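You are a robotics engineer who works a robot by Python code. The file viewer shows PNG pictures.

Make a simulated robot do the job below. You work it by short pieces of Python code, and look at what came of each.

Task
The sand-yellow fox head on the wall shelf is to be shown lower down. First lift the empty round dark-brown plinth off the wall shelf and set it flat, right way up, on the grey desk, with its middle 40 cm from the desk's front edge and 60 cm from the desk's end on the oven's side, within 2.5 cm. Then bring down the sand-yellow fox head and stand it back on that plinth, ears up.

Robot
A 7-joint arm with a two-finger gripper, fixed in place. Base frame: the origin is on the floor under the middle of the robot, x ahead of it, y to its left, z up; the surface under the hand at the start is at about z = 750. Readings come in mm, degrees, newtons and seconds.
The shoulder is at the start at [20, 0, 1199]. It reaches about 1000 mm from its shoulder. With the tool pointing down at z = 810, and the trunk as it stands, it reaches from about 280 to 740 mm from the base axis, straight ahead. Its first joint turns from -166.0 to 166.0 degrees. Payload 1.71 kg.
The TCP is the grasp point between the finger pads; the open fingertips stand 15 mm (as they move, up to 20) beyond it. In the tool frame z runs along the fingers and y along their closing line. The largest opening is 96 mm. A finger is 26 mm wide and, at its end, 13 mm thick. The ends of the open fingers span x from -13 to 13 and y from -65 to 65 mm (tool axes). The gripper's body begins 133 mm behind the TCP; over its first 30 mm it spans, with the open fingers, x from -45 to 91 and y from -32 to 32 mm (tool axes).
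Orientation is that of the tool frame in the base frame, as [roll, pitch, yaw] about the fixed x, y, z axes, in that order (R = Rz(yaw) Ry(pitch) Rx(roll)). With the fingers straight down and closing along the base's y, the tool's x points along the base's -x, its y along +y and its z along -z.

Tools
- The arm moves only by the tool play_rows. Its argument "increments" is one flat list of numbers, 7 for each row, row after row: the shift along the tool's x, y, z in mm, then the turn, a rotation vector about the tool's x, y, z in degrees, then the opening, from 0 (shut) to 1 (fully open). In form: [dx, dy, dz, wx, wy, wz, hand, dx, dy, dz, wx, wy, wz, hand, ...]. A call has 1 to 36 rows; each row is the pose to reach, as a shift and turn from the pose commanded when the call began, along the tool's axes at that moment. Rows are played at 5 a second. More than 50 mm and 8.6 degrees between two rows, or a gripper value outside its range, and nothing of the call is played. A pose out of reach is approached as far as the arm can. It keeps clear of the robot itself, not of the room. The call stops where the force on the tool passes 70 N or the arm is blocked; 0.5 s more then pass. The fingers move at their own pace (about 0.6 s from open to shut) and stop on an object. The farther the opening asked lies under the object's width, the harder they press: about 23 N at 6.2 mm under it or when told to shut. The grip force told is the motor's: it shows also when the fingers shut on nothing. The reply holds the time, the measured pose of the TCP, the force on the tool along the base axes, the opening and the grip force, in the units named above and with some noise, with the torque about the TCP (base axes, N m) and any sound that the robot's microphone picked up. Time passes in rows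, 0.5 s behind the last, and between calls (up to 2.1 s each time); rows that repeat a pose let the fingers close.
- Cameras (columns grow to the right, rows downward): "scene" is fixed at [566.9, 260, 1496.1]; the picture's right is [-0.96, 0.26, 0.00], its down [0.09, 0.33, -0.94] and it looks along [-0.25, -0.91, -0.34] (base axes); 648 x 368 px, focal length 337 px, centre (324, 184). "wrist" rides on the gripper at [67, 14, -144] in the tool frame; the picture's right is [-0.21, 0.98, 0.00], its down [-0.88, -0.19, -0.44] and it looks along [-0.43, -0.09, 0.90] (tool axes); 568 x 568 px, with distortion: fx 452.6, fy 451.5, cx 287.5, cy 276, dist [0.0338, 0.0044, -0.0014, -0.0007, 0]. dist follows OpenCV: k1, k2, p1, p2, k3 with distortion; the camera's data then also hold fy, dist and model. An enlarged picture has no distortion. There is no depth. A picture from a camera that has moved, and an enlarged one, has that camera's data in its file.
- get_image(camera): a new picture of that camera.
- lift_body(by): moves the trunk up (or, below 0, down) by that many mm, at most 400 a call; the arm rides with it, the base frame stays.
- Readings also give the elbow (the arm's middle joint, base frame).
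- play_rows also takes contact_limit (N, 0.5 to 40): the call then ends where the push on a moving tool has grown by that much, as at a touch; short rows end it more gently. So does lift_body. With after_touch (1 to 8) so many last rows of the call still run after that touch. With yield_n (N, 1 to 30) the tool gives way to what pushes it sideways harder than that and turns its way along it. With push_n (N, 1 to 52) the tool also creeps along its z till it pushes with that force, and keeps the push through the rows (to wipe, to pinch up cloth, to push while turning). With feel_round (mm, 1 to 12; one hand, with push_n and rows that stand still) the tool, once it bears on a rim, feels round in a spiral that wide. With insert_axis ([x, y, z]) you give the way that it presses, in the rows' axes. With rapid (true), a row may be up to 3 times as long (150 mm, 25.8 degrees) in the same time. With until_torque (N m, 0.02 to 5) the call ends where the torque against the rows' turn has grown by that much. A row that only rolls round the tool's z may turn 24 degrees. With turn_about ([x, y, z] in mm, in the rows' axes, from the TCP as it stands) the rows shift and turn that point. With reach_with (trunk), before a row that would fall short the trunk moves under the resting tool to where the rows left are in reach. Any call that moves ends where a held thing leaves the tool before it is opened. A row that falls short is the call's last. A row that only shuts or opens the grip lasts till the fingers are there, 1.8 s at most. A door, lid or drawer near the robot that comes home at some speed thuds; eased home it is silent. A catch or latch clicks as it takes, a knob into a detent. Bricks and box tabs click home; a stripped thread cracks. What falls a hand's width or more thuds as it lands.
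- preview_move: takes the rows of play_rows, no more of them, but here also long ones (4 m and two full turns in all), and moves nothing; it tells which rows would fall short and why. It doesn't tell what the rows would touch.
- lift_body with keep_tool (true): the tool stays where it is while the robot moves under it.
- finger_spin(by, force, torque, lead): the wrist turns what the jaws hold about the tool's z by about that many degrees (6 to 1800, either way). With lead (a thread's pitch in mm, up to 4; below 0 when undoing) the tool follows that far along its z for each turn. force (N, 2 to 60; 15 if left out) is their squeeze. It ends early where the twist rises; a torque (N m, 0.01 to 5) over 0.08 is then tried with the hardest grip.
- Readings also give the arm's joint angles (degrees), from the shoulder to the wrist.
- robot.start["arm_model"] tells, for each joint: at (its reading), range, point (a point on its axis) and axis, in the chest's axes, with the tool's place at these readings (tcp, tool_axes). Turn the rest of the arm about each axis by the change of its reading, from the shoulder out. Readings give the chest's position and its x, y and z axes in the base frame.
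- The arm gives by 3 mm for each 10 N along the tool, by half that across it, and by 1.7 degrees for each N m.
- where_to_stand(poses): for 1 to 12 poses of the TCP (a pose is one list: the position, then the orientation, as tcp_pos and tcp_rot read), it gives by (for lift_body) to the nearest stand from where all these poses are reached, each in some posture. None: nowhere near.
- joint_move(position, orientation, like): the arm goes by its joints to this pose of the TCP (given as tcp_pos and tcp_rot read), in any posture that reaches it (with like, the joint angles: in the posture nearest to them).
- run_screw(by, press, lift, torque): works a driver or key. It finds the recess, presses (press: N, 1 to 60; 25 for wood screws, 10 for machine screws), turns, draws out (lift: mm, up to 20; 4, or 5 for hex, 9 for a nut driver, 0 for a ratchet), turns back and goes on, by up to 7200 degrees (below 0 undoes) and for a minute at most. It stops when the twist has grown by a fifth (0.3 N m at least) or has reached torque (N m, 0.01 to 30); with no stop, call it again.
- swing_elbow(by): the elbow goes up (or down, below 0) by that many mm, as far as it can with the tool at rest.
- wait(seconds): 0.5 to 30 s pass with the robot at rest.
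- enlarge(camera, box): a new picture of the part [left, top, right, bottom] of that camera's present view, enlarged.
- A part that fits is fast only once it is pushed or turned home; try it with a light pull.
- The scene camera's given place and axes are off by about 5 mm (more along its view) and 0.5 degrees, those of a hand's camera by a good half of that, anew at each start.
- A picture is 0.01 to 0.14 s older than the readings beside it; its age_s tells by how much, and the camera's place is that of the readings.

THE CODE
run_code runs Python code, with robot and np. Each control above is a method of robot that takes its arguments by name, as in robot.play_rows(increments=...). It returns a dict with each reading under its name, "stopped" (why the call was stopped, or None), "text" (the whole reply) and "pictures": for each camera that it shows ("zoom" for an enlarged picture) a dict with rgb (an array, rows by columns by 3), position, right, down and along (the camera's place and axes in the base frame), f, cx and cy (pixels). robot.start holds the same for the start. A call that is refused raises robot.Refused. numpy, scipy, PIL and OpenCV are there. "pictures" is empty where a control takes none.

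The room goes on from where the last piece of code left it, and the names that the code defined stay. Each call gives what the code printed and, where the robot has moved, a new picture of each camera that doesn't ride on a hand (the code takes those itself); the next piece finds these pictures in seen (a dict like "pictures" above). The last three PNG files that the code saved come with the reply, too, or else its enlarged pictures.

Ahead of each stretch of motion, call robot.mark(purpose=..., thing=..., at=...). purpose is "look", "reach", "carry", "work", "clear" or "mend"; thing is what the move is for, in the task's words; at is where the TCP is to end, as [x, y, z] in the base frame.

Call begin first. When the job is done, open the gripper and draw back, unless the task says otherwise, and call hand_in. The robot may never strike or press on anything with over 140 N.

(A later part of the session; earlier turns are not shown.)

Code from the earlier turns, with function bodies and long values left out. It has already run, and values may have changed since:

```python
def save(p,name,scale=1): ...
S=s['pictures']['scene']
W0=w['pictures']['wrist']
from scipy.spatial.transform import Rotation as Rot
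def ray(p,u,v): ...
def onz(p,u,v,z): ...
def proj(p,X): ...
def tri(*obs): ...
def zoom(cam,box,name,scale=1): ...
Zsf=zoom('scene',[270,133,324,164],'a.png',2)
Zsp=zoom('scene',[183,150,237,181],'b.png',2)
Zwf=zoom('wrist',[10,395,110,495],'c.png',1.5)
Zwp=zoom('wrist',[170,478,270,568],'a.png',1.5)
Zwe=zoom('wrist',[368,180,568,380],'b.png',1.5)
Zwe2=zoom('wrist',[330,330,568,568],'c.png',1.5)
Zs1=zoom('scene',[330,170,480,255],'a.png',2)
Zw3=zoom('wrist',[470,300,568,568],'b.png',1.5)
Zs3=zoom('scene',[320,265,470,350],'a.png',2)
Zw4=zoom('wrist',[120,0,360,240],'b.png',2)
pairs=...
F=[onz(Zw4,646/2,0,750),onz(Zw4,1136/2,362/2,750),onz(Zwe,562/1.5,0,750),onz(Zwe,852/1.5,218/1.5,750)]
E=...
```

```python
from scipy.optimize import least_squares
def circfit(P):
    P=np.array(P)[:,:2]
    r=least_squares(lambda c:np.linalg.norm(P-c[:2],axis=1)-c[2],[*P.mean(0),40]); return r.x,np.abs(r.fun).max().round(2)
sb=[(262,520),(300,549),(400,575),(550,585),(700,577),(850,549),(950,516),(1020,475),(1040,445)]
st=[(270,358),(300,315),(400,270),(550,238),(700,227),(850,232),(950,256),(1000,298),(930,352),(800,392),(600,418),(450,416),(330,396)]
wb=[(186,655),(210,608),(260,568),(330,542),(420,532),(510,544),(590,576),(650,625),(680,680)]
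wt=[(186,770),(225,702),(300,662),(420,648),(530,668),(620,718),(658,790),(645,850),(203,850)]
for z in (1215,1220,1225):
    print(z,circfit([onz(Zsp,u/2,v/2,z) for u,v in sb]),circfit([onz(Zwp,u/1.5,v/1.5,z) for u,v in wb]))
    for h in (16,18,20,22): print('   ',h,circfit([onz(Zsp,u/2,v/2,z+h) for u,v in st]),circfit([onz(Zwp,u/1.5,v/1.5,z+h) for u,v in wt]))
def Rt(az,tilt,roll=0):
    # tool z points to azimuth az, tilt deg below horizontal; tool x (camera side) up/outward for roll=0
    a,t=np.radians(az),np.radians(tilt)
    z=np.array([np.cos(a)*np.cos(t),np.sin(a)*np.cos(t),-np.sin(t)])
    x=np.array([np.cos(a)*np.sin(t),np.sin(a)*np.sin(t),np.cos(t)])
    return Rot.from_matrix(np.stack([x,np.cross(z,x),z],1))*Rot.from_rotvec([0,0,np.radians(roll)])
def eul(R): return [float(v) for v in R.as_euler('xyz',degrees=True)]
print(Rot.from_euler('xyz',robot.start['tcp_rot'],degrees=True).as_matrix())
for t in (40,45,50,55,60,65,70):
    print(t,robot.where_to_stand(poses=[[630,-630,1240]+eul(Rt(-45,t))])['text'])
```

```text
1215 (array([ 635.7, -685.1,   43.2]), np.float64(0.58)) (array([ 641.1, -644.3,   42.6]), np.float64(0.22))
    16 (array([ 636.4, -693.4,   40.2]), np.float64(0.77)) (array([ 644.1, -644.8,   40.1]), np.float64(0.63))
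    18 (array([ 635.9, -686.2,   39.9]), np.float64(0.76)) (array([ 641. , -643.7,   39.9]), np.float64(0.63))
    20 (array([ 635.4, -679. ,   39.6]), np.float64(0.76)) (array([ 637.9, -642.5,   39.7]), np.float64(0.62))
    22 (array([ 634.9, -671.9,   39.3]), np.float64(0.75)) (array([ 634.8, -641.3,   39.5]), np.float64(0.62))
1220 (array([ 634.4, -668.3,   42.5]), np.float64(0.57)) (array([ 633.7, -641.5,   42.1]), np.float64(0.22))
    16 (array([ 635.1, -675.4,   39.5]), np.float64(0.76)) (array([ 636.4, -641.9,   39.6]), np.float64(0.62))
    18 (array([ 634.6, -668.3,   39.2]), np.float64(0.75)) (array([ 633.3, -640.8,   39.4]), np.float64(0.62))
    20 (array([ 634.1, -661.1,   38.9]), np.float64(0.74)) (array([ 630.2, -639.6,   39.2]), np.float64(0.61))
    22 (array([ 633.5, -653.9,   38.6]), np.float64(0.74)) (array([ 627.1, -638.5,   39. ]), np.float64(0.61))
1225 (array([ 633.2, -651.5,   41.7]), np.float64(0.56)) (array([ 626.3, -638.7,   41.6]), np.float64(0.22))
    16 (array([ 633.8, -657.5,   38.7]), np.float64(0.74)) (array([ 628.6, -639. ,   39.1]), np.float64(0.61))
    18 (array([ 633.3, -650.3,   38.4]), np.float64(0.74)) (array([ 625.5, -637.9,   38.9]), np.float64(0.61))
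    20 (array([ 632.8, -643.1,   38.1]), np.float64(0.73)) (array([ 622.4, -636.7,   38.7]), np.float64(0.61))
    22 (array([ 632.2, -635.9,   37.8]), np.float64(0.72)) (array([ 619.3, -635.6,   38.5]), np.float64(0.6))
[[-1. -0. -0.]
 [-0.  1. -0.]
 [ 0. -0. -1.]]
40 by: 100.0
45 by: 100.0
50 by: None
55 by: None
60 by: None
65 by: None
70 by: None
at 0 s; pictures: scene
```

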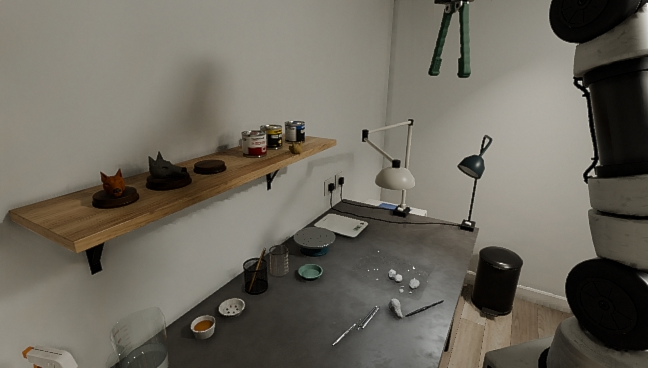

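```python
AM=robot.start['arm_model']
def fk(q,st):
    C=np.array(st['chest axes']).T; c=np.array(st['chest position'])
    R=np.eye(3);t=np.zeros(3);pts=[]
    for i in range(7):
        p=np.array(AM['point'][i]);a=np.array(AM['axis'][i]);a/=np.linalg.norm(a)
        pts.append(c+C@(R@p+t))
        Ri=Rot.from_rotvec(a*np.radians(q[i]-AM['at'][i])).as_matrix()
        t=R@(p-Ri@p)+t;R=R@Ri
    return c+C@(R@np.array(AM['tcp'])+t), C@R@np.array(AM['tool_axes']).T, pts
print(fk(AM['at'],robot.start)[:2])
P0=np.array(robot.start['tcp_pos']);R0=Rot.from_euler('xyz',robot.start['tcp_rot'],degrees=True)
def rows(P,R,poses):
    out=[]
    for p,r,g in poses:
        out+=list(R.inv().apply(np.array(p,float)-P))+list((R.inv()*r).as_rotvec(degrees=True))+[g]
    return [float(v) for v in out]
U=np.array([1,1,0])/2**.5;N=np.array([1,-1,0])/2**.5;Zv=np.array([0,0,1.])
def un(u,n,z): return u*U+n*N+z*Zv
def toun(p): return np.array([p@U,p@N,p[2]])
for lift in (0,100):
  for roll in (0,180):
    for t in (40,45,50):
        d=np.array([0,0,-lift])
        ps=[(un(-8,815,1320)+d,Rt(-46,t,roll),1),(un(-8,889,1243)+d,Rt(-46,t,roll),1),(un(-8,870,1280)+d,Rt(-46,t,roll),1),(un(-50,690,1270)+d,Rt(-50,t,roll),1),(un(-118,670,772)+d,Rt(-56,t,roll),1)]
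        print(lift,roll,t,robot.preview_move(increments=rows(P0,R0,ps))['text'])
Zs5=zoom('scene',[360,192,435,225],'a.png',2)
```

```text
(array([  63.9, -428.8, 1490. ]), array([[-1.,  0.,  0.],
       [ 0.,  1., -0.],
       [-0., -0., -1.]]))
0 0 40 every row is in reach
0 0 45 every row is in reach
0 0 50 would fall short: row 2 (row 2: joint 7 at its end (1 is at the shoulder); short by 18.0 mm and 0.0 degrees; another posture of the arm reaches the last pose; with reach_with the robot looks for a place from which the rows are in reach)
0 180 40 every row is in reach
0 180 45 every row is in reach
0 180 50 would fall short: row 2 (row 2: the arm is stretched; short by 10.0 mm and 0.0 degrees; another posture of the arm reaches the last pose; with reach_with the robot looks for a place from which the rows are in reach)
100 0 40 every row is in reach
100 0 45 every row is in reach
100 0 50 every row is in reach
100 180 40 every row is in reach
100 180 45 every row is in reach
100 180 50 every row is in reach
a.png (368, 648, 3) {'f': 2914.5, 'cx': -311.0, 'cy': -27.7}
at 0 s; pictures: scene, a.png
```

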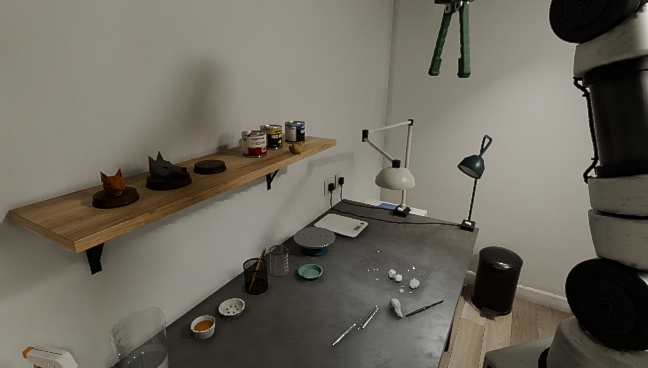

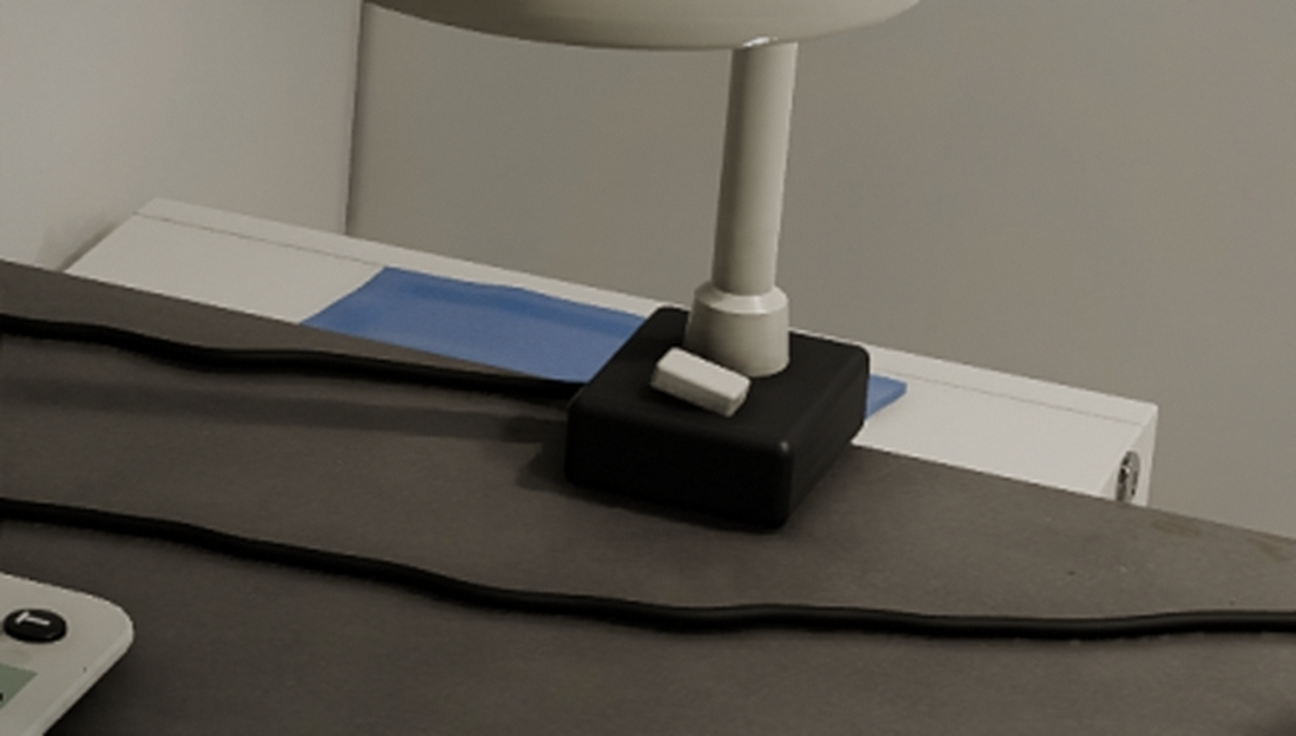

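```python
def onn(p,u,v,n):
    o,d=ray(p,u,v); return o+d*(n-o@N)/(d@N)
c=onn(Zw3,320/1.5,604/1.5,1000);print(toun(c))
ov=onz(Zw3,800/1.5,620/1.5,c[2]);print(toun(ov))
print('lamp',tri((S,990/2.5,405/2.5),(W0,108/1.5,265/1.5)))
print('dish',toun(onz(S,776/2.5,680/2.5,760)),'penholder',toun(onz(S,641/2.5,715/2.5,750)),'white dish',toun(onz(W0,358/1.5,522/1.5,760)),'needle end',toun(onz(Zw4,898/2,1044/2,753)))
Rc=R0.inv().apply(np.array([W0['right'],W0['down'],W0['along']])); tc=R0.inv().apply(W0['position']-P0)
def camat(P,R):
    a=R.apply(Rc); return dict(position=P+R.apply(tc),right=a[0],down=a[1],along=a[2],f=452.6,fy=451.5,cx=287.5,cy=276.,dist=W0['dist'])
from scipy.spatial.transform import Slerp
Rg=Rt(-46,44,0);Ppre=un(-8,835,1305)
sl=Slerp([0,1],Rot.concatenate([R0,Rg]))
for f in np.arange(0,1.01,.1):
    P=P0+(Ppre-P0)*f;cm=camat(P,sl(f))
    print(round(f,1),P,proj(cm,[ov,ov+un(100,-100,150),un(482,275,750),un(-118,678,750),un(-118,275,750),un(-8,897,1230)]).round(0).tolist())
```

```text
[ 571.5 1000.   800.2]
[917.2 795.7 800.2]
lamp (array([  89. , -638.2, 1206.6]), [4.6, 4.6])
dish [-320.3  792.2  760. ] penholder [-165.7  921.3  750. ] white dish [-34.6 893.1 760. ] needle end [-69.1 547.3 753. ]
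0.0 [  87.8 -428.2 1487. ] [[567.0, 495.0], [671.0, 547.0], [602.0, 254.0], [256.0, 258.0], [373.0, 86.0], [220.0, 555.0]]
0.1 [ 137.5 -445.  1468.8] [[516.0, 559.0], [612.0, 638.0], [612.0, 320.0], [263.0, 240.0], [425.0, 91.0], [152.0, 530.0]]
0.2 [ 187.2 -461.8 1450.6] [[454.0, 614.0], [535.0, 719.0], [612.0, 391.0], [279.0, 224.0], [483.0, 110.0], [94.0, 487.0]]
0.3 [ 236.9 -478.6 1432.4] [[382.0, 658.0], [442.0, 789.0], [601.0, 466.0], [304.0, 214.0], [542.0, 146.0], [53.0, 432.0]]
0.4 [ 286.6 -495.4 1414.2] [[300.0, 690.0], [333.0, 845.0], [577.0, 544.0], [335.0, 213.0], [598.0, 201.0], [31.0, 368.0]]
0.5 [ 336.3 -512.1 1396. ] [[211.0, 708.0], [208.0, 886.0], [538.0, 625.0], [370.0, 225.0], [647.0, 276.0], [31.0, 302.0]]
0.6 [ 386.  -528.9 1377.8] [[116.0, 710.0], [68.0, 907.0], [481.0, 708.0], [405.0, 251.0], [683.0, 371.0], [54.0, 242.0]]
0.7 [ 435.7 -545.7 1359.6] [[17.0, 696.0], [-87.0, 906.0], [403.0, 791.0], [435.0, 292.0], [700.0, 488.0], [97.0, 196.0]]
0.8 [ 485.4 -562.5 1341.4] [[-84.0, 663.0], [-258.0, 878.0], [301.0, 872.0], [455.0, 348.0], [693.0, 625.0], [155.0, 171.0]]
0.9 [ 535.1 -579.3 1323.2] [[-185.0, 611.0], [-444.0, 819.0], [168.0, 950.0], [460.0, 416.0], [655.0, 783.0], [222.0, 173.0]]
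1.0 [ 584.8 -596.1 1305. ] [[-283.0, 537.0], [-648.0, 721.0], [-4.0, 1022.0], [446.0, 495.0], [575.0, 966.0], [289.0, 209.0]]
at 0 s; pictures: none, as the robot has not moved
```

```python
from scipy.spatial.transform import RotationSpline
from scipy.interpolate import CubicSpline,PchipInterpolator
def Rmid(tn,tu,rl):
    z=-Zv+np.tan(np.radians(tn))*N+np.tan(np.radians(tu))*U;z/=np.linalg.norm(z)
    ax=np.cross(-Zv,z);ang=np.arcsin(np.linalg.norm(ax))
    return Rot.from_rotvec(ax/np.linalg.norm(ax)*ang)*Rot.from_euler('z',rl,degrees=True)*R0
for tn,tu,rl in [(22,12,45),(22,18,45),(22,18,55),(22,24,55),(25,20,65)]:
    P=P0+(Ppre-P0)*.42;R=Rmid(tn,tu,rl);cm=camat(P,R)
    print(tn,tu,rl,np.degrees((R0.inv()*R).magnitude()).round(),np.degrees((R.inv()*Rg).magnitude()).round(),np.degrees((R0.inv()*Rg).magnitude()).round(),proj(cm,[ov,ov+un(150,-100,200),un(482,275,750),un(482,678,750),un(-118,678,750),un(-118,275,750),un(-8,897,1230)]).round(0).tolist())
```

```text
22 12 45 51.0 97.0 138.0 [[369.0, 418.0], [399.0, 521.0], [615.0, 306.0], [399.0, 297.0], [363.0, -2.0], [732.0, -95.0], [90.0, 253.0]]
22 18 45 52.0 99.0 138.0 [[365.0, 374.0], [395.0, 469.0], [607.0, 261.0], [394.0, 257.0], [355.0, -57.0], [753.0, -172.0], [82.0, 229.0]]
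22 18 55 61.0 90.0 138.0 [[317.0, 381.0], [331.0, 477.0], [559.0, 307.0], [364.0, 272.0], [377.0, -40.0], [746.0, -64.0], [60.0, 192.0]]
22 24 55 63.0 93.0 138.0 [[319.0, 340.0], [334.0, 430.0], [559.0, 263.0], [364.0, 232.0], [377.0, -104.0], [782.0, -142.0], [53.0, 166.0]]
25 20 65 71.0 81.0 138.0 [[285.0, 372.0], [282.0, 467.0], [531.0, 342.0], [351.0, 274.0], [422.0, -33.0], [778.0, 19.0], [63.0, 141.0]]
at 0 s; pictures: none, as the robot has not moved
```

```python
CMD=[P0.copy(),R0,1.0];LOG=[]
def meas(r): return np.array(r['tcp_pos']),Rot.from_euler('xyz',r['tcp_rot'],degrees=True)
def plan(wps,vmax=40,wmax=7.5,ease=(True,True),start=None):
    st=start or CMD
    W=[tuple(st)]+[(np.array(p,float),r,g) for p,r,g in wps]
    s=[0]
    for a,b in zip(W,W[1:]):
        s.append(s[-1]+max(np.linalg.norm(b[0]-a[0])/vmax,np.degrees((a[1].inv()*b[1]).magnitude())/wmax,1e-3))
    s=np.array(s)
    Q=np.array([toun(w[0]) for w in W])
    fp=PchipInterpolator(s,Q);fr=Slerp(s,Rot.concatenate([w[1] for w in W]))
    n=max(2,int(np.ceil(s[-1])))
    while True:
        v=np.ones(n)
        for k,e in enumerate((.35,.7)):
            if k<n:
                if ease[0]: v[k]=min(v[k],e)
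                if ease[1]: v[-1-k]=min(v[-1-k],e)
        if v.sum()>=s[-1]:
            t=np.minimum(np.cumsum(v)/v.sum()*s[-1],s[-1])
            out=[(un(*fp(x)),fr(x),float(np.interp(x,s,[w[2] for w in W]))) for x in t]
            al=[W[0]]+out
            if max(np.linalg.norm(a[0]-b[0]) for a,b in zip(al,al[1:]))<49: return out
        n+=1
def prev(poses): 
    t=robot.preview_move(increments=rows(CMD[0],CMD[1],poses))['text'];print(len(poses),'rows:',t);return t
def play(poses,**kw):
    r=robot.play_rows(increments=rows(CMD[0],CMD[1],poses),**kw);LOG.append(r)
    P,R=meas(r)
    print(r['text']);print('un',toun(P),'err',P-poses[-1][0],(poses[-1][1].inv()*R).as_rotvec(degrees=True))
    if r['stopped'] or np.linalg.norm(P-poses[-1][0])>6: CMD[:]=[P,R,poses[-1][2]]
    else: CMD[:]=list(poses[-1])
    return r
Pm=P0+(Ppre-P0)*.42+[0,0,15];Rm=Rmid(22,9,58)
full=plan([(Pm,Rm,1),(Ppre,Rg,1),(un(-8,889,1243),Rg,1)]);t=prev(full)
if 'every row' in t:
    robot.mark(purpose='reach',thing='empty round dark-brown plinth',at=[float(v) for v in un(-8,889,1243)])
    r=play(plan([(Pm,Rm,1)]))
    W1=robot.get_image(camera='wrist')['pictures']['wrist'];save(W1,'w.png',2)
    print(fk(r['joint angles'],r)[0])
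```

```text
24 rows: every row is in reach
t: 3.4
tcp_pos: [295.8, -500.6, 1428.3]
tcp_rot: [-156.5, 3.4, -121.7]
ft_force: [-0.4, 0.3, -0.5]
wrist_torque: [0.01, 0.0, -0.02]
finger_gap: 96.0
grip_force: 0.1
joint angles: [81.2, 17.8, 14.9, 63.0, 12.6, 82.1, -125.0]
elbow: [53.9, -154.5, 1571.6]
joints allow a turn about the tool's z of: [310.0, -50.0]
trunk travel left (down, up): [-279.0, 107.0]
chest position: [19.9, -0.3, 1199.1]
chest axes: [[0.9999, 0.0001, -0.0164], [-0.0001, 1.0, 0.0001], [0.0164, -0.0001, 0.9999]]
un [-144.8  563.1 1428.3] err [-0.7 -1.9  2.7] [ 0.1 -0.   0.4]
[ 273.1 -500.1 1432.6]
at 3 s; pictures: scene, w.png
```

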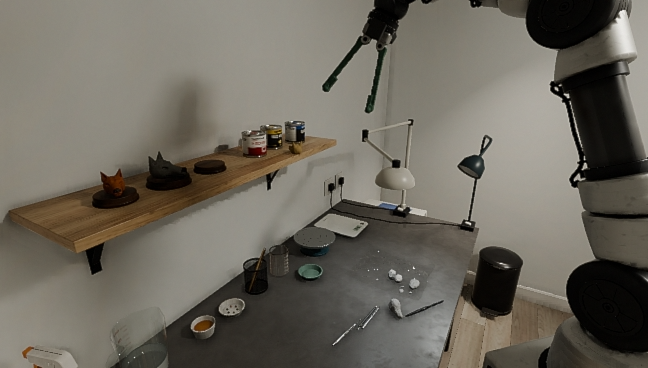

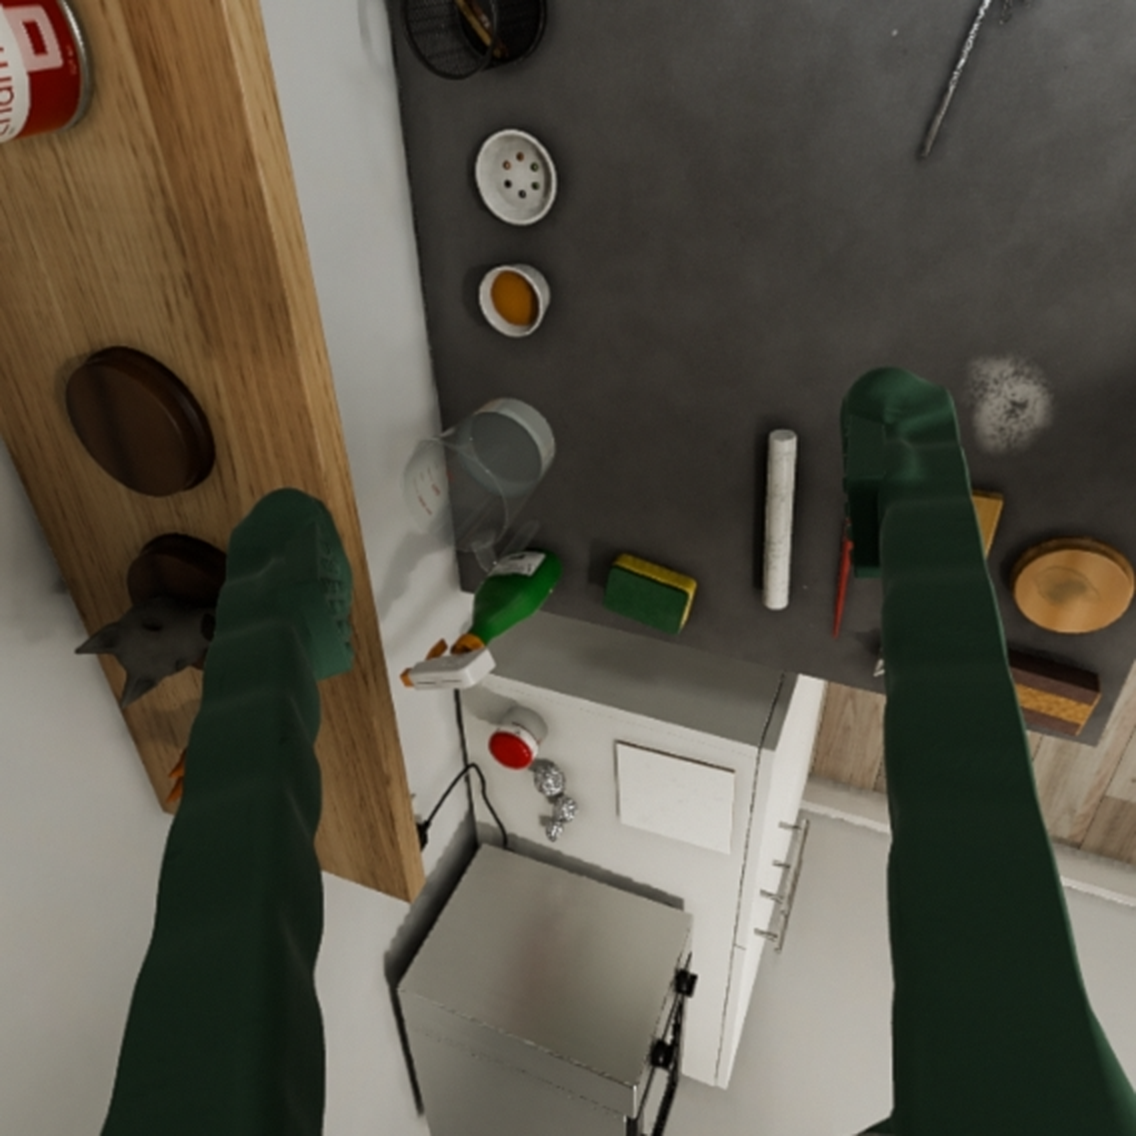

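```python
Z1a=zoom('wrist',[368,220,568,420],'a.png',2)
Z1b=zoom('wrist',[230,0,510,280],'b.png',2)
Z1p=zoom('wrist',[15,140,175,300],'c.png',2)
Z1c=zoom('wrist',[210,220,410,420],'d.jpg',2)
Z1g=zoom('scene',[300,62,400,119],'e.jpg',2)
```

```text
a.png (568, 568, 3) {'f': 1285.9, 'cx': -223.8, 'cy': 159.0}
b.png (568, 568, 3) {'f': 923.6, 'cx': 117.2, 'cy': 557.5}
c.png (568, 568, 3) {'f': 1612.7, 'cx': 961.8, 'cy': 482.2}
d.jpg (568, 568, 3) {'f': 1284.9, 'cx': 220.2, 'cy': 159.1}
e.jpg (368, 648, 3) {'f': 2177.8, 'cx': 156.1, 'cy': 787.6}
at 3 s; pictures: a.png, b.png, c.png
```

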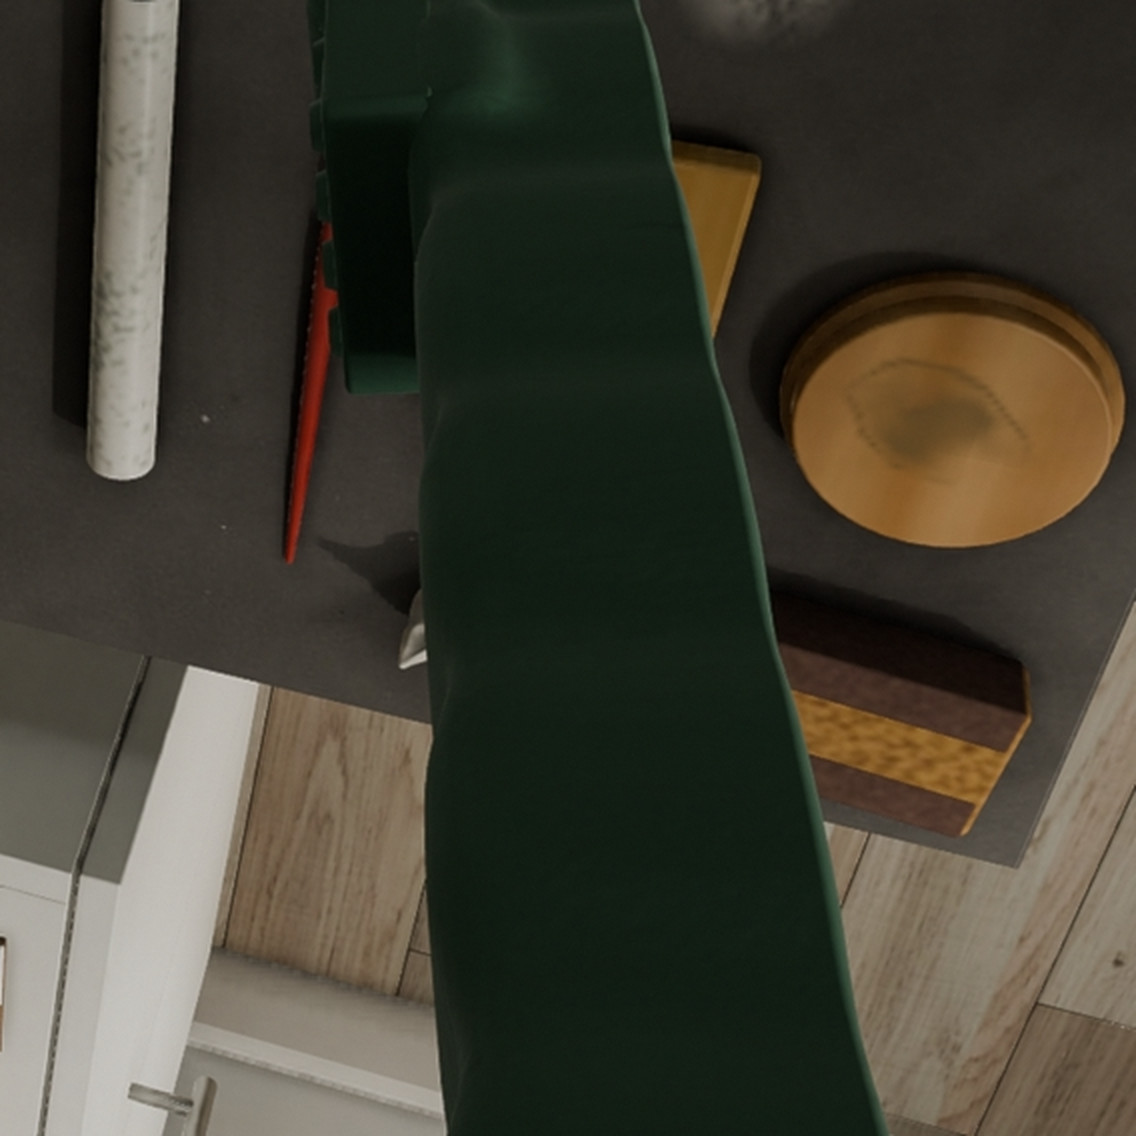

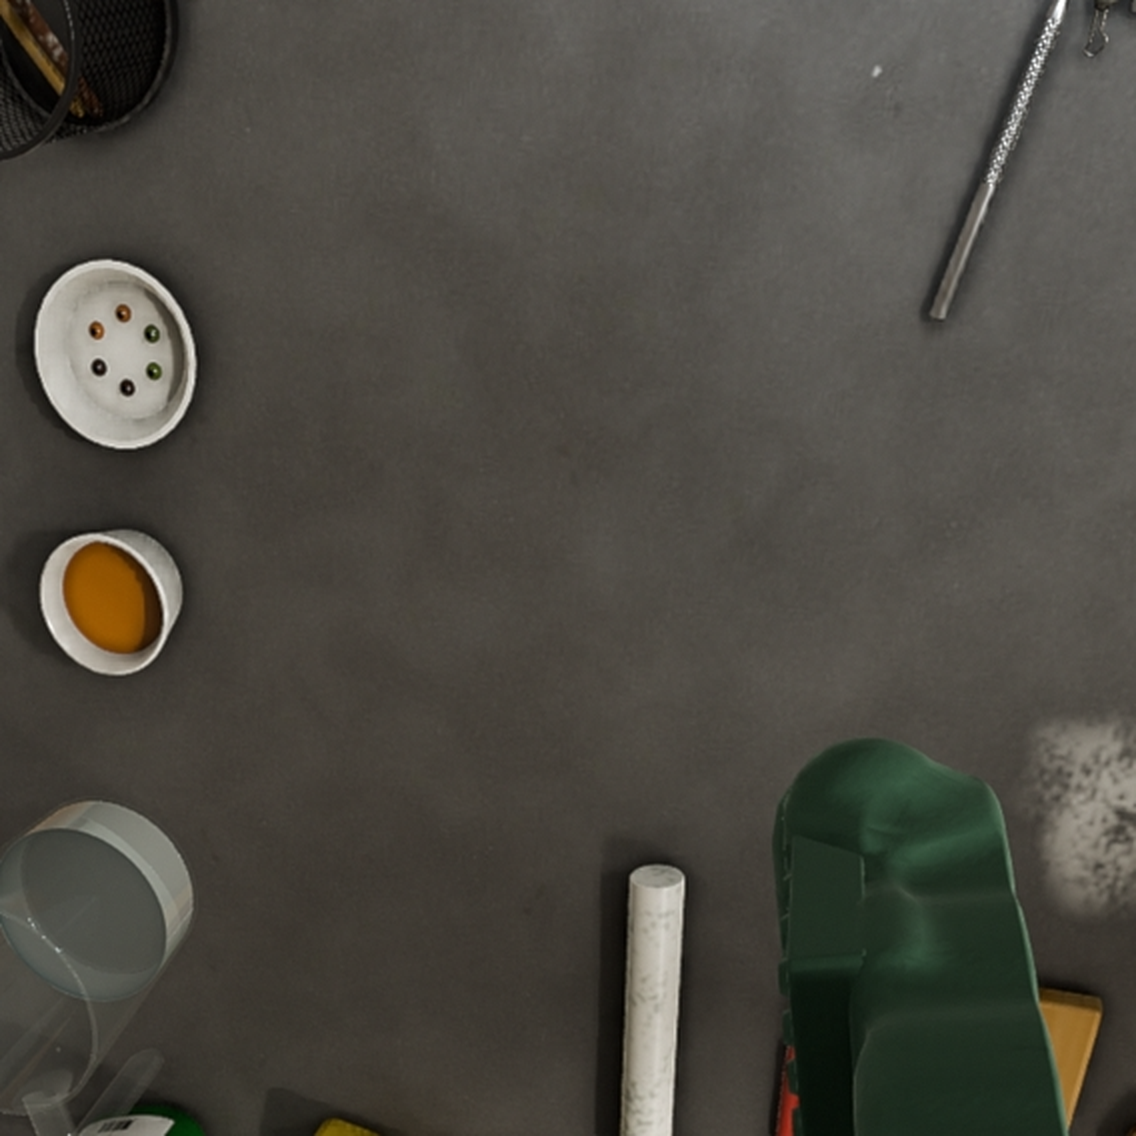

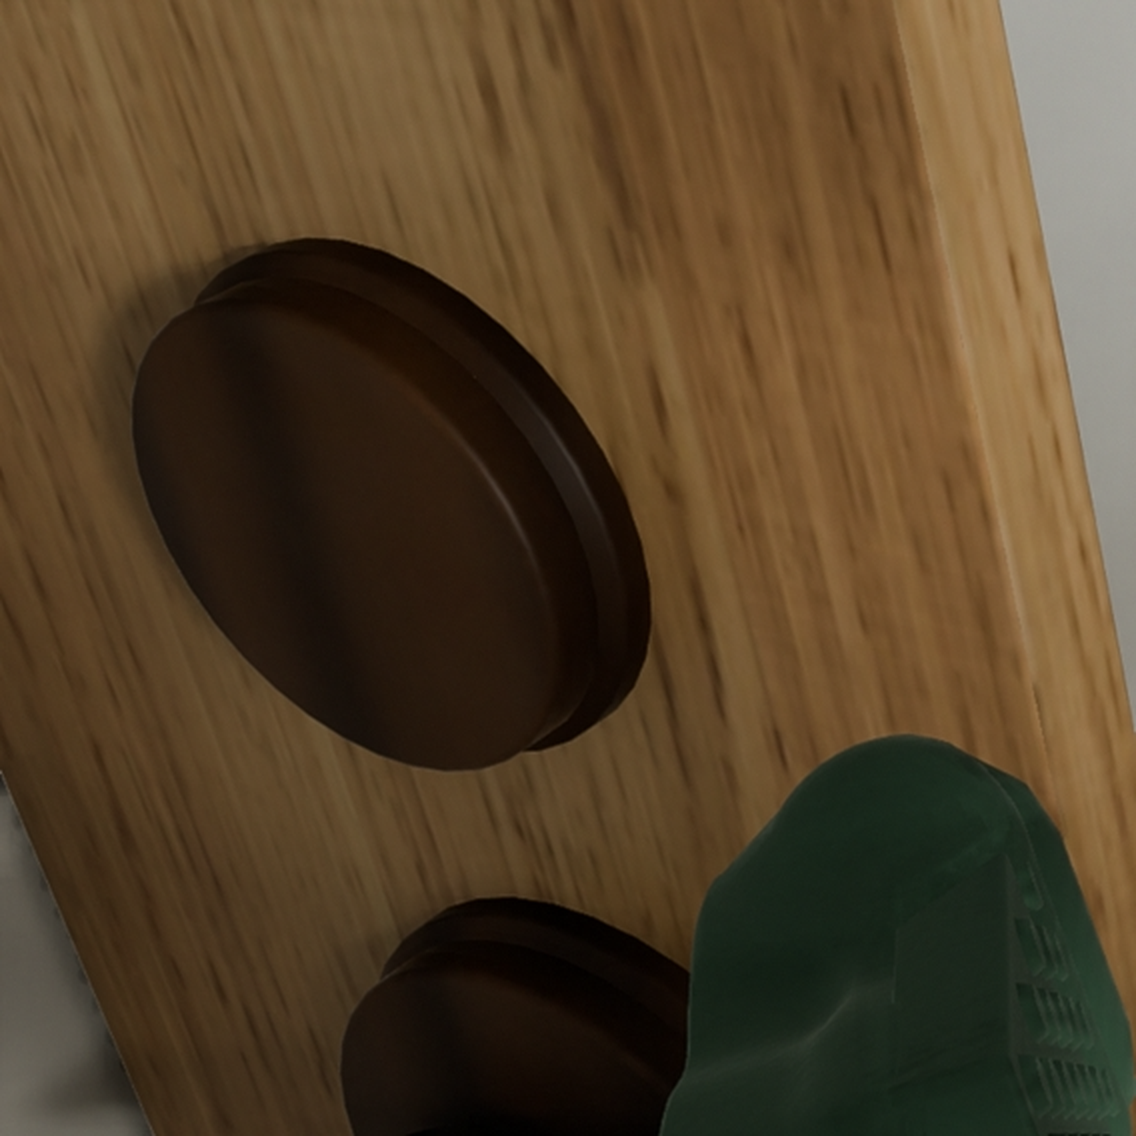

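```python
save(Z1c,'a.png',2);save(Z1g,'b.png',2)
```

```text
at 3 s; pictures: a.png, b.png
```

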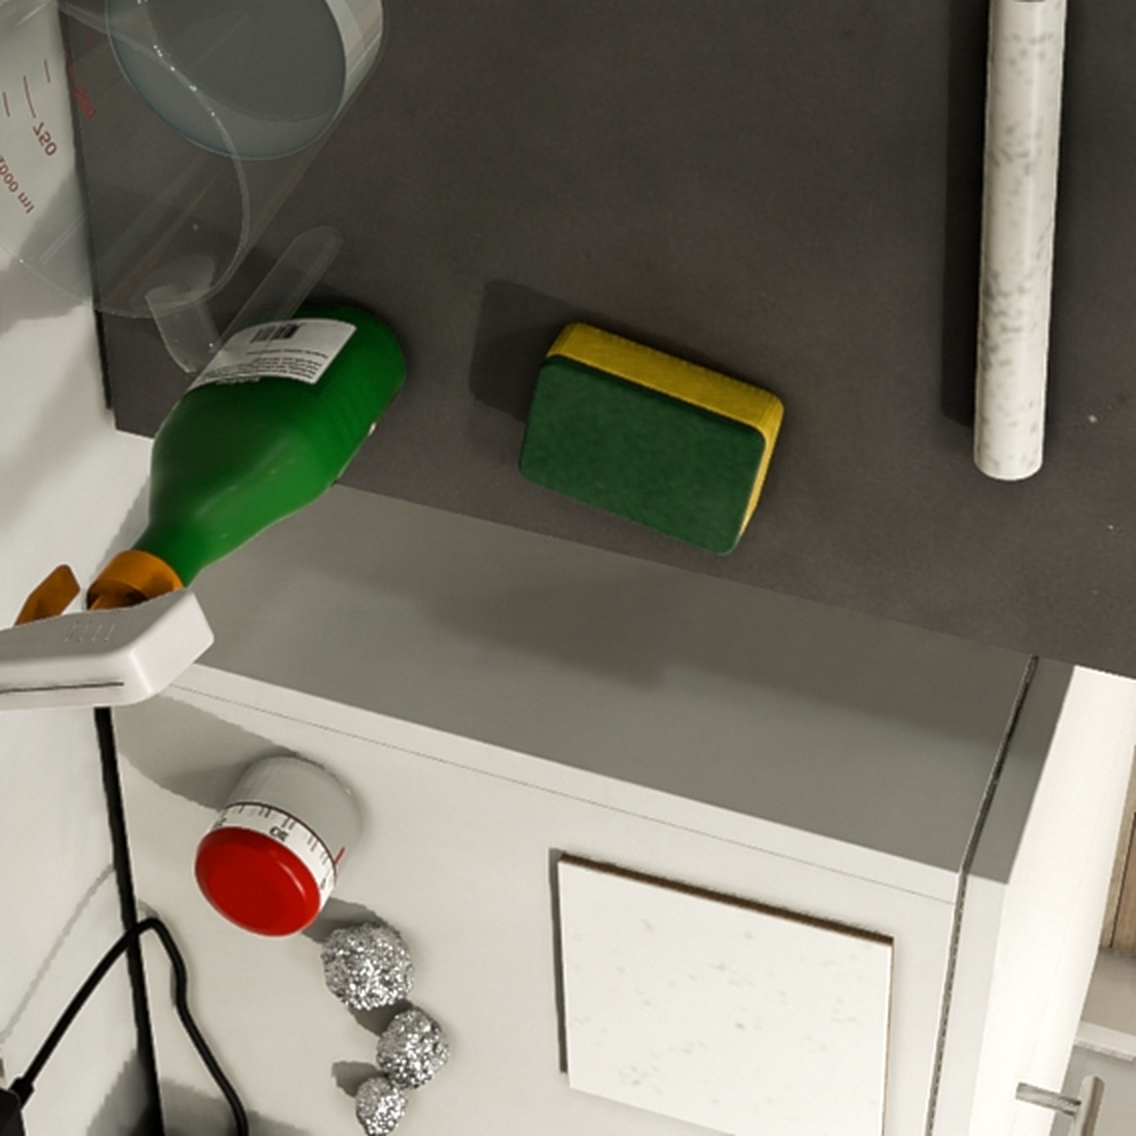

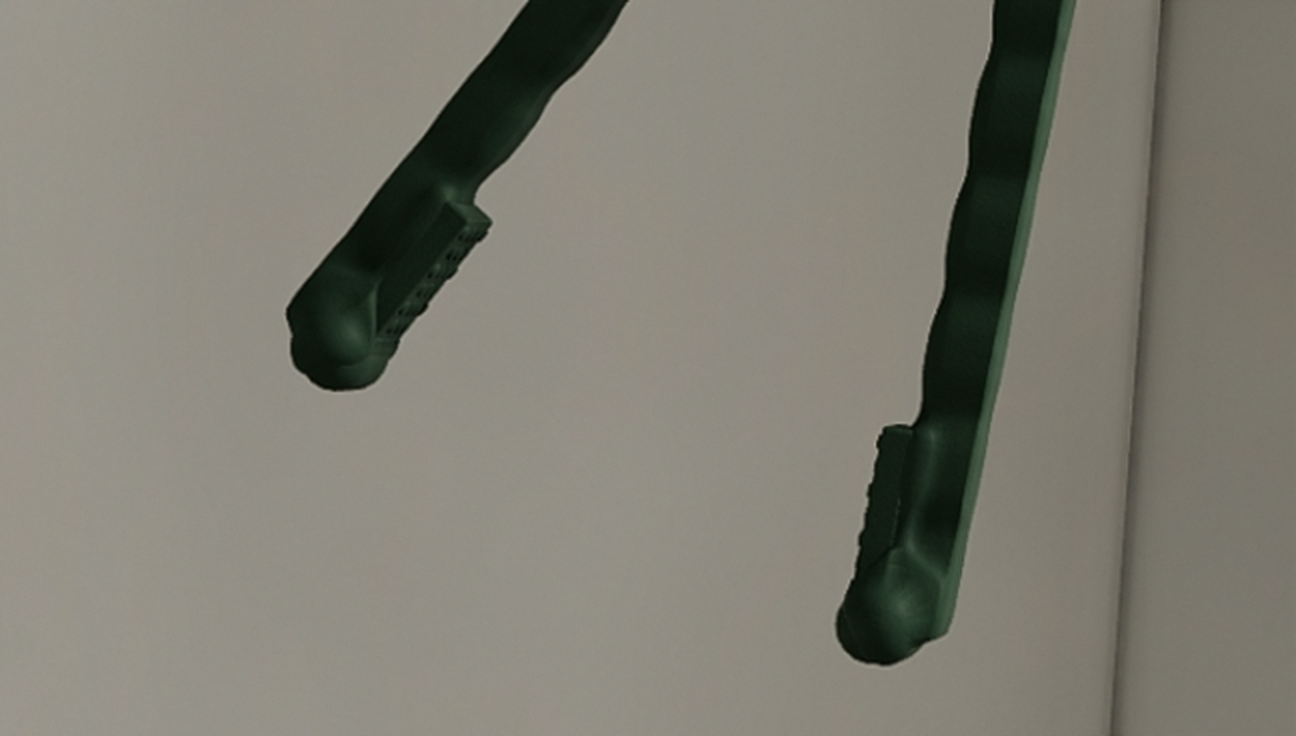

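```python
def isscene(p): return np.linalg.norm(p['position']-S['position'])<1
CAL=np.zeros(12)
def cor(p,c=None):
    c=CAL if c is None else c
    k=c[:6] if isscene(p) else c[6:12]
    A=np.stack([p['right'],p['down'],p['along']],1);B=A@Rot.from_rotvec(k[:3],degrees=True).as_matrix()
    q=dict(p);q.update(position=p['position']+A@k[3:6],right=B[:,0],down=B[:,1],along=B[:,2]);return q
def O(p,s,pts): return [(p,(u+.5)/s-.5,(v+.5)/s-.5) for u,v in pts]
deskpts=[O(Zs3,2,[a])+O(Zw4,2,[b]) for a,b in pairs if a!=(1071,309)]
deskpts[0]+=O(Z1b,2,[(877,71)])
freepts=[O(Zsf,2,[(557,224)])+O(Zwf,1.5,[(481,579)]),O(Zsf,2,[(755,200)])+O(Zwf,1.5,[(324,438)]),
 O(Zs3,2,[(109,693)])+O(Zw4,2,[(897,1044)])+O(Z1b,2,[(937,318)]),
 O(Zwe,1.5,[(71,550)])+O(Z1b,2,[(657,877)]),
 O(Zwe2,1.5,[(721,268)])+O(Z1c,2,[(892,945)]),
 O(Zwe,1.5,[(606,618)])+O(Z1a,2,[(401,667)]),
 O(Zwe,1.5,[(746,497)])+O(Z1a,2,[(964,834)])]
front=O(Zw4,2,[(646,0),(1135,361)])+O(Zwe,1.5,[(562,0),(851,217)])+O(Zs3,2,[(1062,735),(1284,0)])+O(Zs1,2,[(1288,503)])+O(Z1a,2,[(1017,867),(1135,597)])
end=O(Zwe,1.5,[(851,442),(595,686)])+O(Zwe2,1.5,[(410,262),(270,394)])+O(Z1a,2,[(1017,867),(190,666),(428,723)])+O(Z1c,2,[(118,428),(340,484)])
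far=O(Zs1,2,[(1288,503),(118,250)])
shedge=O(Zwf,1.5,[(0,33),(598,290)])+O(Zwp,1.5,[(20,0),(851,357)])+O(Zsf,2,[(1295,272),(100,725)])+O(Z1p,2,[(893,0),(965,370),(1040,730)])
plb=O(Zsp,2,sb)+O(Zwp,1.5,wb)+O(Z1p,2,[(260,250),(320,238),(400,262),(480,313),(560,397),(620,490),(650,590),(640,675),(600,722)])
plt_=O(Zsp,2,st[:8])+O(Zwp,1.5,[(186,770),(658,790),(645,850),(203,850)])+O(Z1p,2,[(170,323),(138,375),(134,440),(160,530),(220,628),(300,708),(380,757),(450,771),(510,757)])
def resid(x):
    c=x[:12];zd,zs,th,nf,ue,uf,ns,pu,pn,rb,rt,h=x[12:24]
    Rz=Rot.from_euler('z',th,degrees=True);u_,n_=Rz.apply(U),Rz.apply(N)
    r=list(c/np.array([.4,.4,.4,4,4,7,.25,.25,.25,2,2,3]))+[(zd-750)/10]
    def hit(o,z):
        q=cor(o[0],c);X=onz(q,o[1],o[2],z);d=X-q['position'];L=np.linalg.norm(d)
        return X,max(.3,L*.001*(L/abs(d[2]))**.5)
    for ob in deskpts+freepts:
        cs=[(cor(o[0],c),o[1],o[2]) for o in ob];X,_=tri(*cs)
        for q in cs:
            o,d=ray(*q);e=X-o;r+=list((e-d*(e@d))/(np.linalg.norm(e)*.001))
        if any(ob is k for k in deskpts): r.append((X[2]-zd)/1.5)
    for L,z,ax,val in((front,zd,n_,nf),(end,zd,u_,ue),(far,zd,u_,uf),(shedge,zs,n_,ns)):
        for o in L:
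            X,s=hit(o,z);r.append((X@ax-val)/s/1.5)
    C=un(pu,pn,0)[:2]
    for L,z,rad in((plb,zs,rb),(plt_,zs+h,rt)):
        for o in L:
            X,s=hit(o,z);r.append((np.linalg.norm(X[:2]-C)-rad)/s/1.5)
    return np.array(r)
def ba():
    global CAL,BA
    BA=least_squares(resid,np.r_[np.zeros(12),750,1222,0,277,482,-1030,790,-8,897,42,39,18],loss='soft_l1')
    CAL=BA.x[:12];sd=np.sqrt(np.diag(np.linalg.inv(BA.jac.T@BA.jac)))
    print('cal',CAL.round(2).tolist(),'rms',np.sqrt((BA.fun**2).mean()),np.abs(BA.fun).max())
    for n,v,s in zip('zd zs th nf ue uf ns pu pn rb rt h'.split(),BA.x[12:],sd[12:]): print(n,round(v,1),'+-',round(s,1))
ba()
```

```text
cal [0.11, 0.24, -0.39, -0.19, 0.28, -1.68, -0.17, -0.42, 0.01, -1.01, 1.88, 0.63] rms 0.6066937875113515 6.992726237041325
zd 744.4 +- 5.3
zs 1226.2 +- 3.0
th -0.0 +- 0.2
nf 283.5 +- 1.4
ue 481.8 +- 3.9
uf -1071.0 +- 8.0
ns 792.2 +- 2.5
pu -10.9 +- 2.3
pn 902.3 +- 3.3
rb 41.7 +- 0.6
rt 38.5 +- 0.6
h 17.1 +- 0.6
at 3 s; pictures: none, as the robot has not moved
```

```python
Rg=Rt(-46,43,0);Ppre=un(-11,862,1290);Pg=un(-11,895,1246)
t=prev(plan([(Ppre,Rg,1),(Pg,Rg,1),(un(-11,880,1280),Rg,1)]))
if 'every row' in t:
    robot.mark(purpose='reach',thing='empty round dark-brown plinth',at=[float(v) for v in Pg])
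    r=play(plan([(Ppre,Rg,1)]))
    W2=robot.get_image(camera='wrist')['pictures']['wrist'];save(W2,'w.png',2)
```

```text
16 rows: every row is in reach
t: 7.0
tcp_pos: [600.4, -618.0, 1293.5]
tcp_rot: [-179.8, -47.0, -46.3]
ft_force: [0.5, 0.4, 0.1]
wrist_torque: [-0.01, -0.02, 0.02]
finger_gap: 96.0
grip_force: 0.0
joint angles: [58.2, 44.5, 22.7, 51.8, -21.5, 38.7, -171.0]
elbow: [194.3, -252.3, 1461.8]
joints allow a turn about the tool's z of: [360.0, -10.0]
trunk travel left (down, up): [-279.0, 107.0]
chest position: [20.2, -0.2, 1199.1]
chest axes: [[0.9999, 0.0001, -0.0167], [-0.0001, 1.0, 0.0], [0.0167, 0.0, 0.9999]]
un [ -12.4  861.5 1293.5] err [-1.3 -0.7  3.5] [-0.   0.   0.2]
at 7 s; pictures: scene, w.png
```

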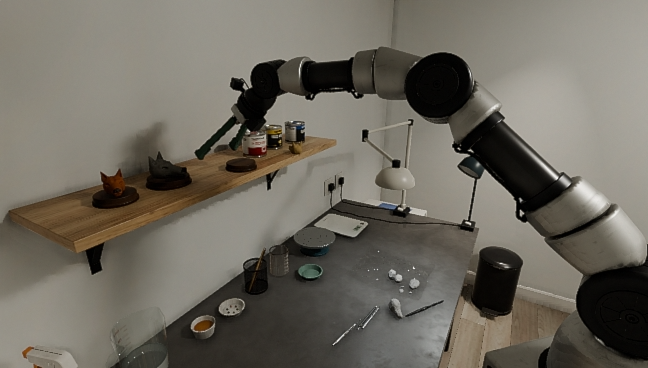

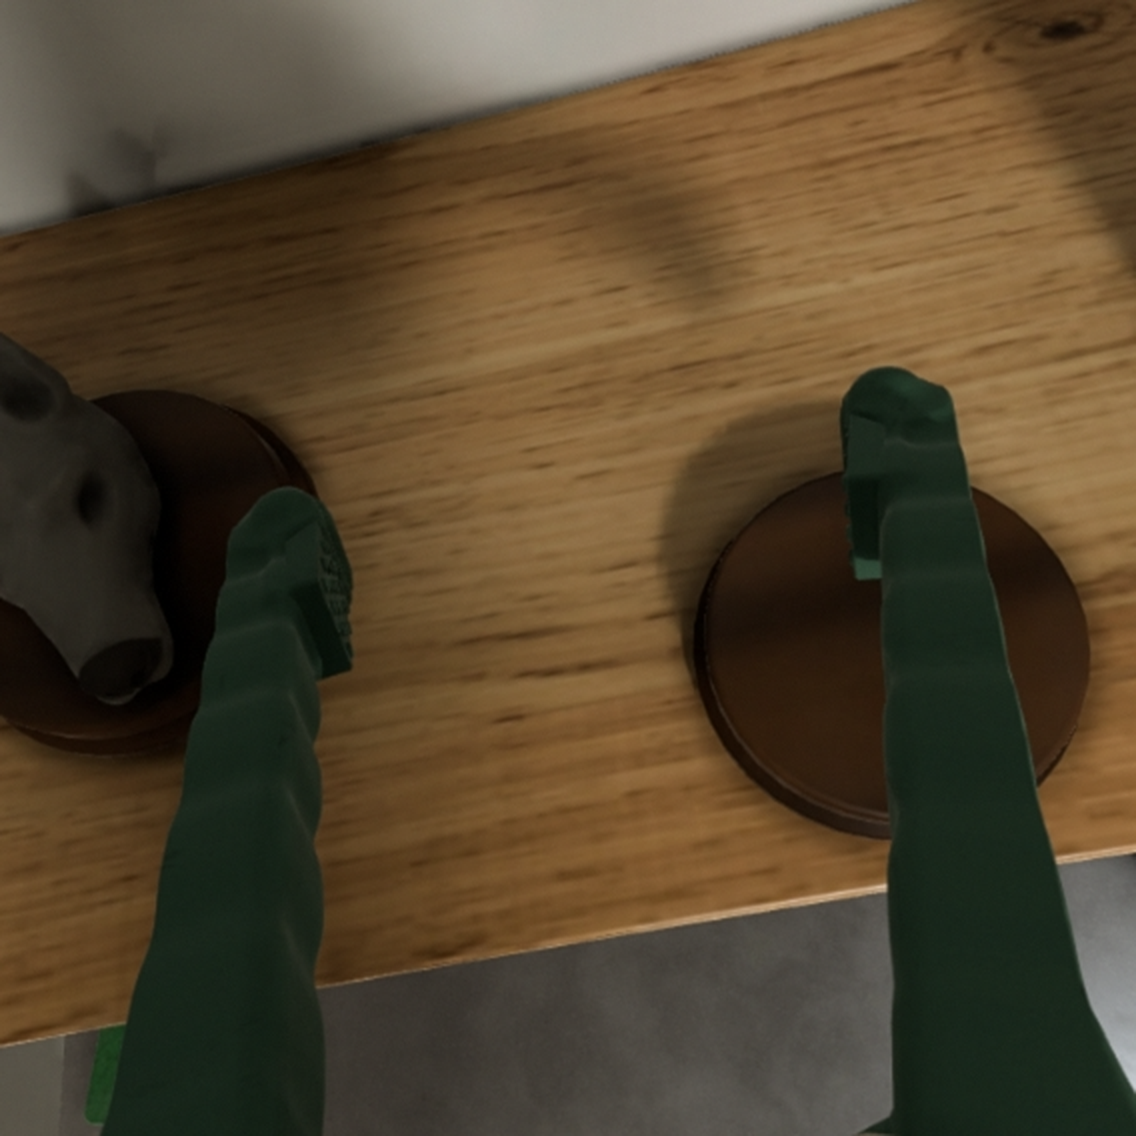

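```python
Z2s=zoom('scene',[180,100,350,200],'a.png',2)
Z2sp=zoom('scene',[214,149,268,180],'b.png',2)
Z2p=zoom('wrist',[328,210,568,450],'c.png',2)
```

```text
a.png (368, 648, 3) {'f': 1241.3, 'cx': 541.1, 'cy': 309.1}
b.png (368, 648, 3) {'f': 4004.3, 'cx': 1309.3, 'cy': 415.5}
c.png (568, 568, 3) {'f': 1072.2, 'cx': -92.1, 'cy': 156.3}
at 7 s; pictures: a.png, b.png, c.png
```

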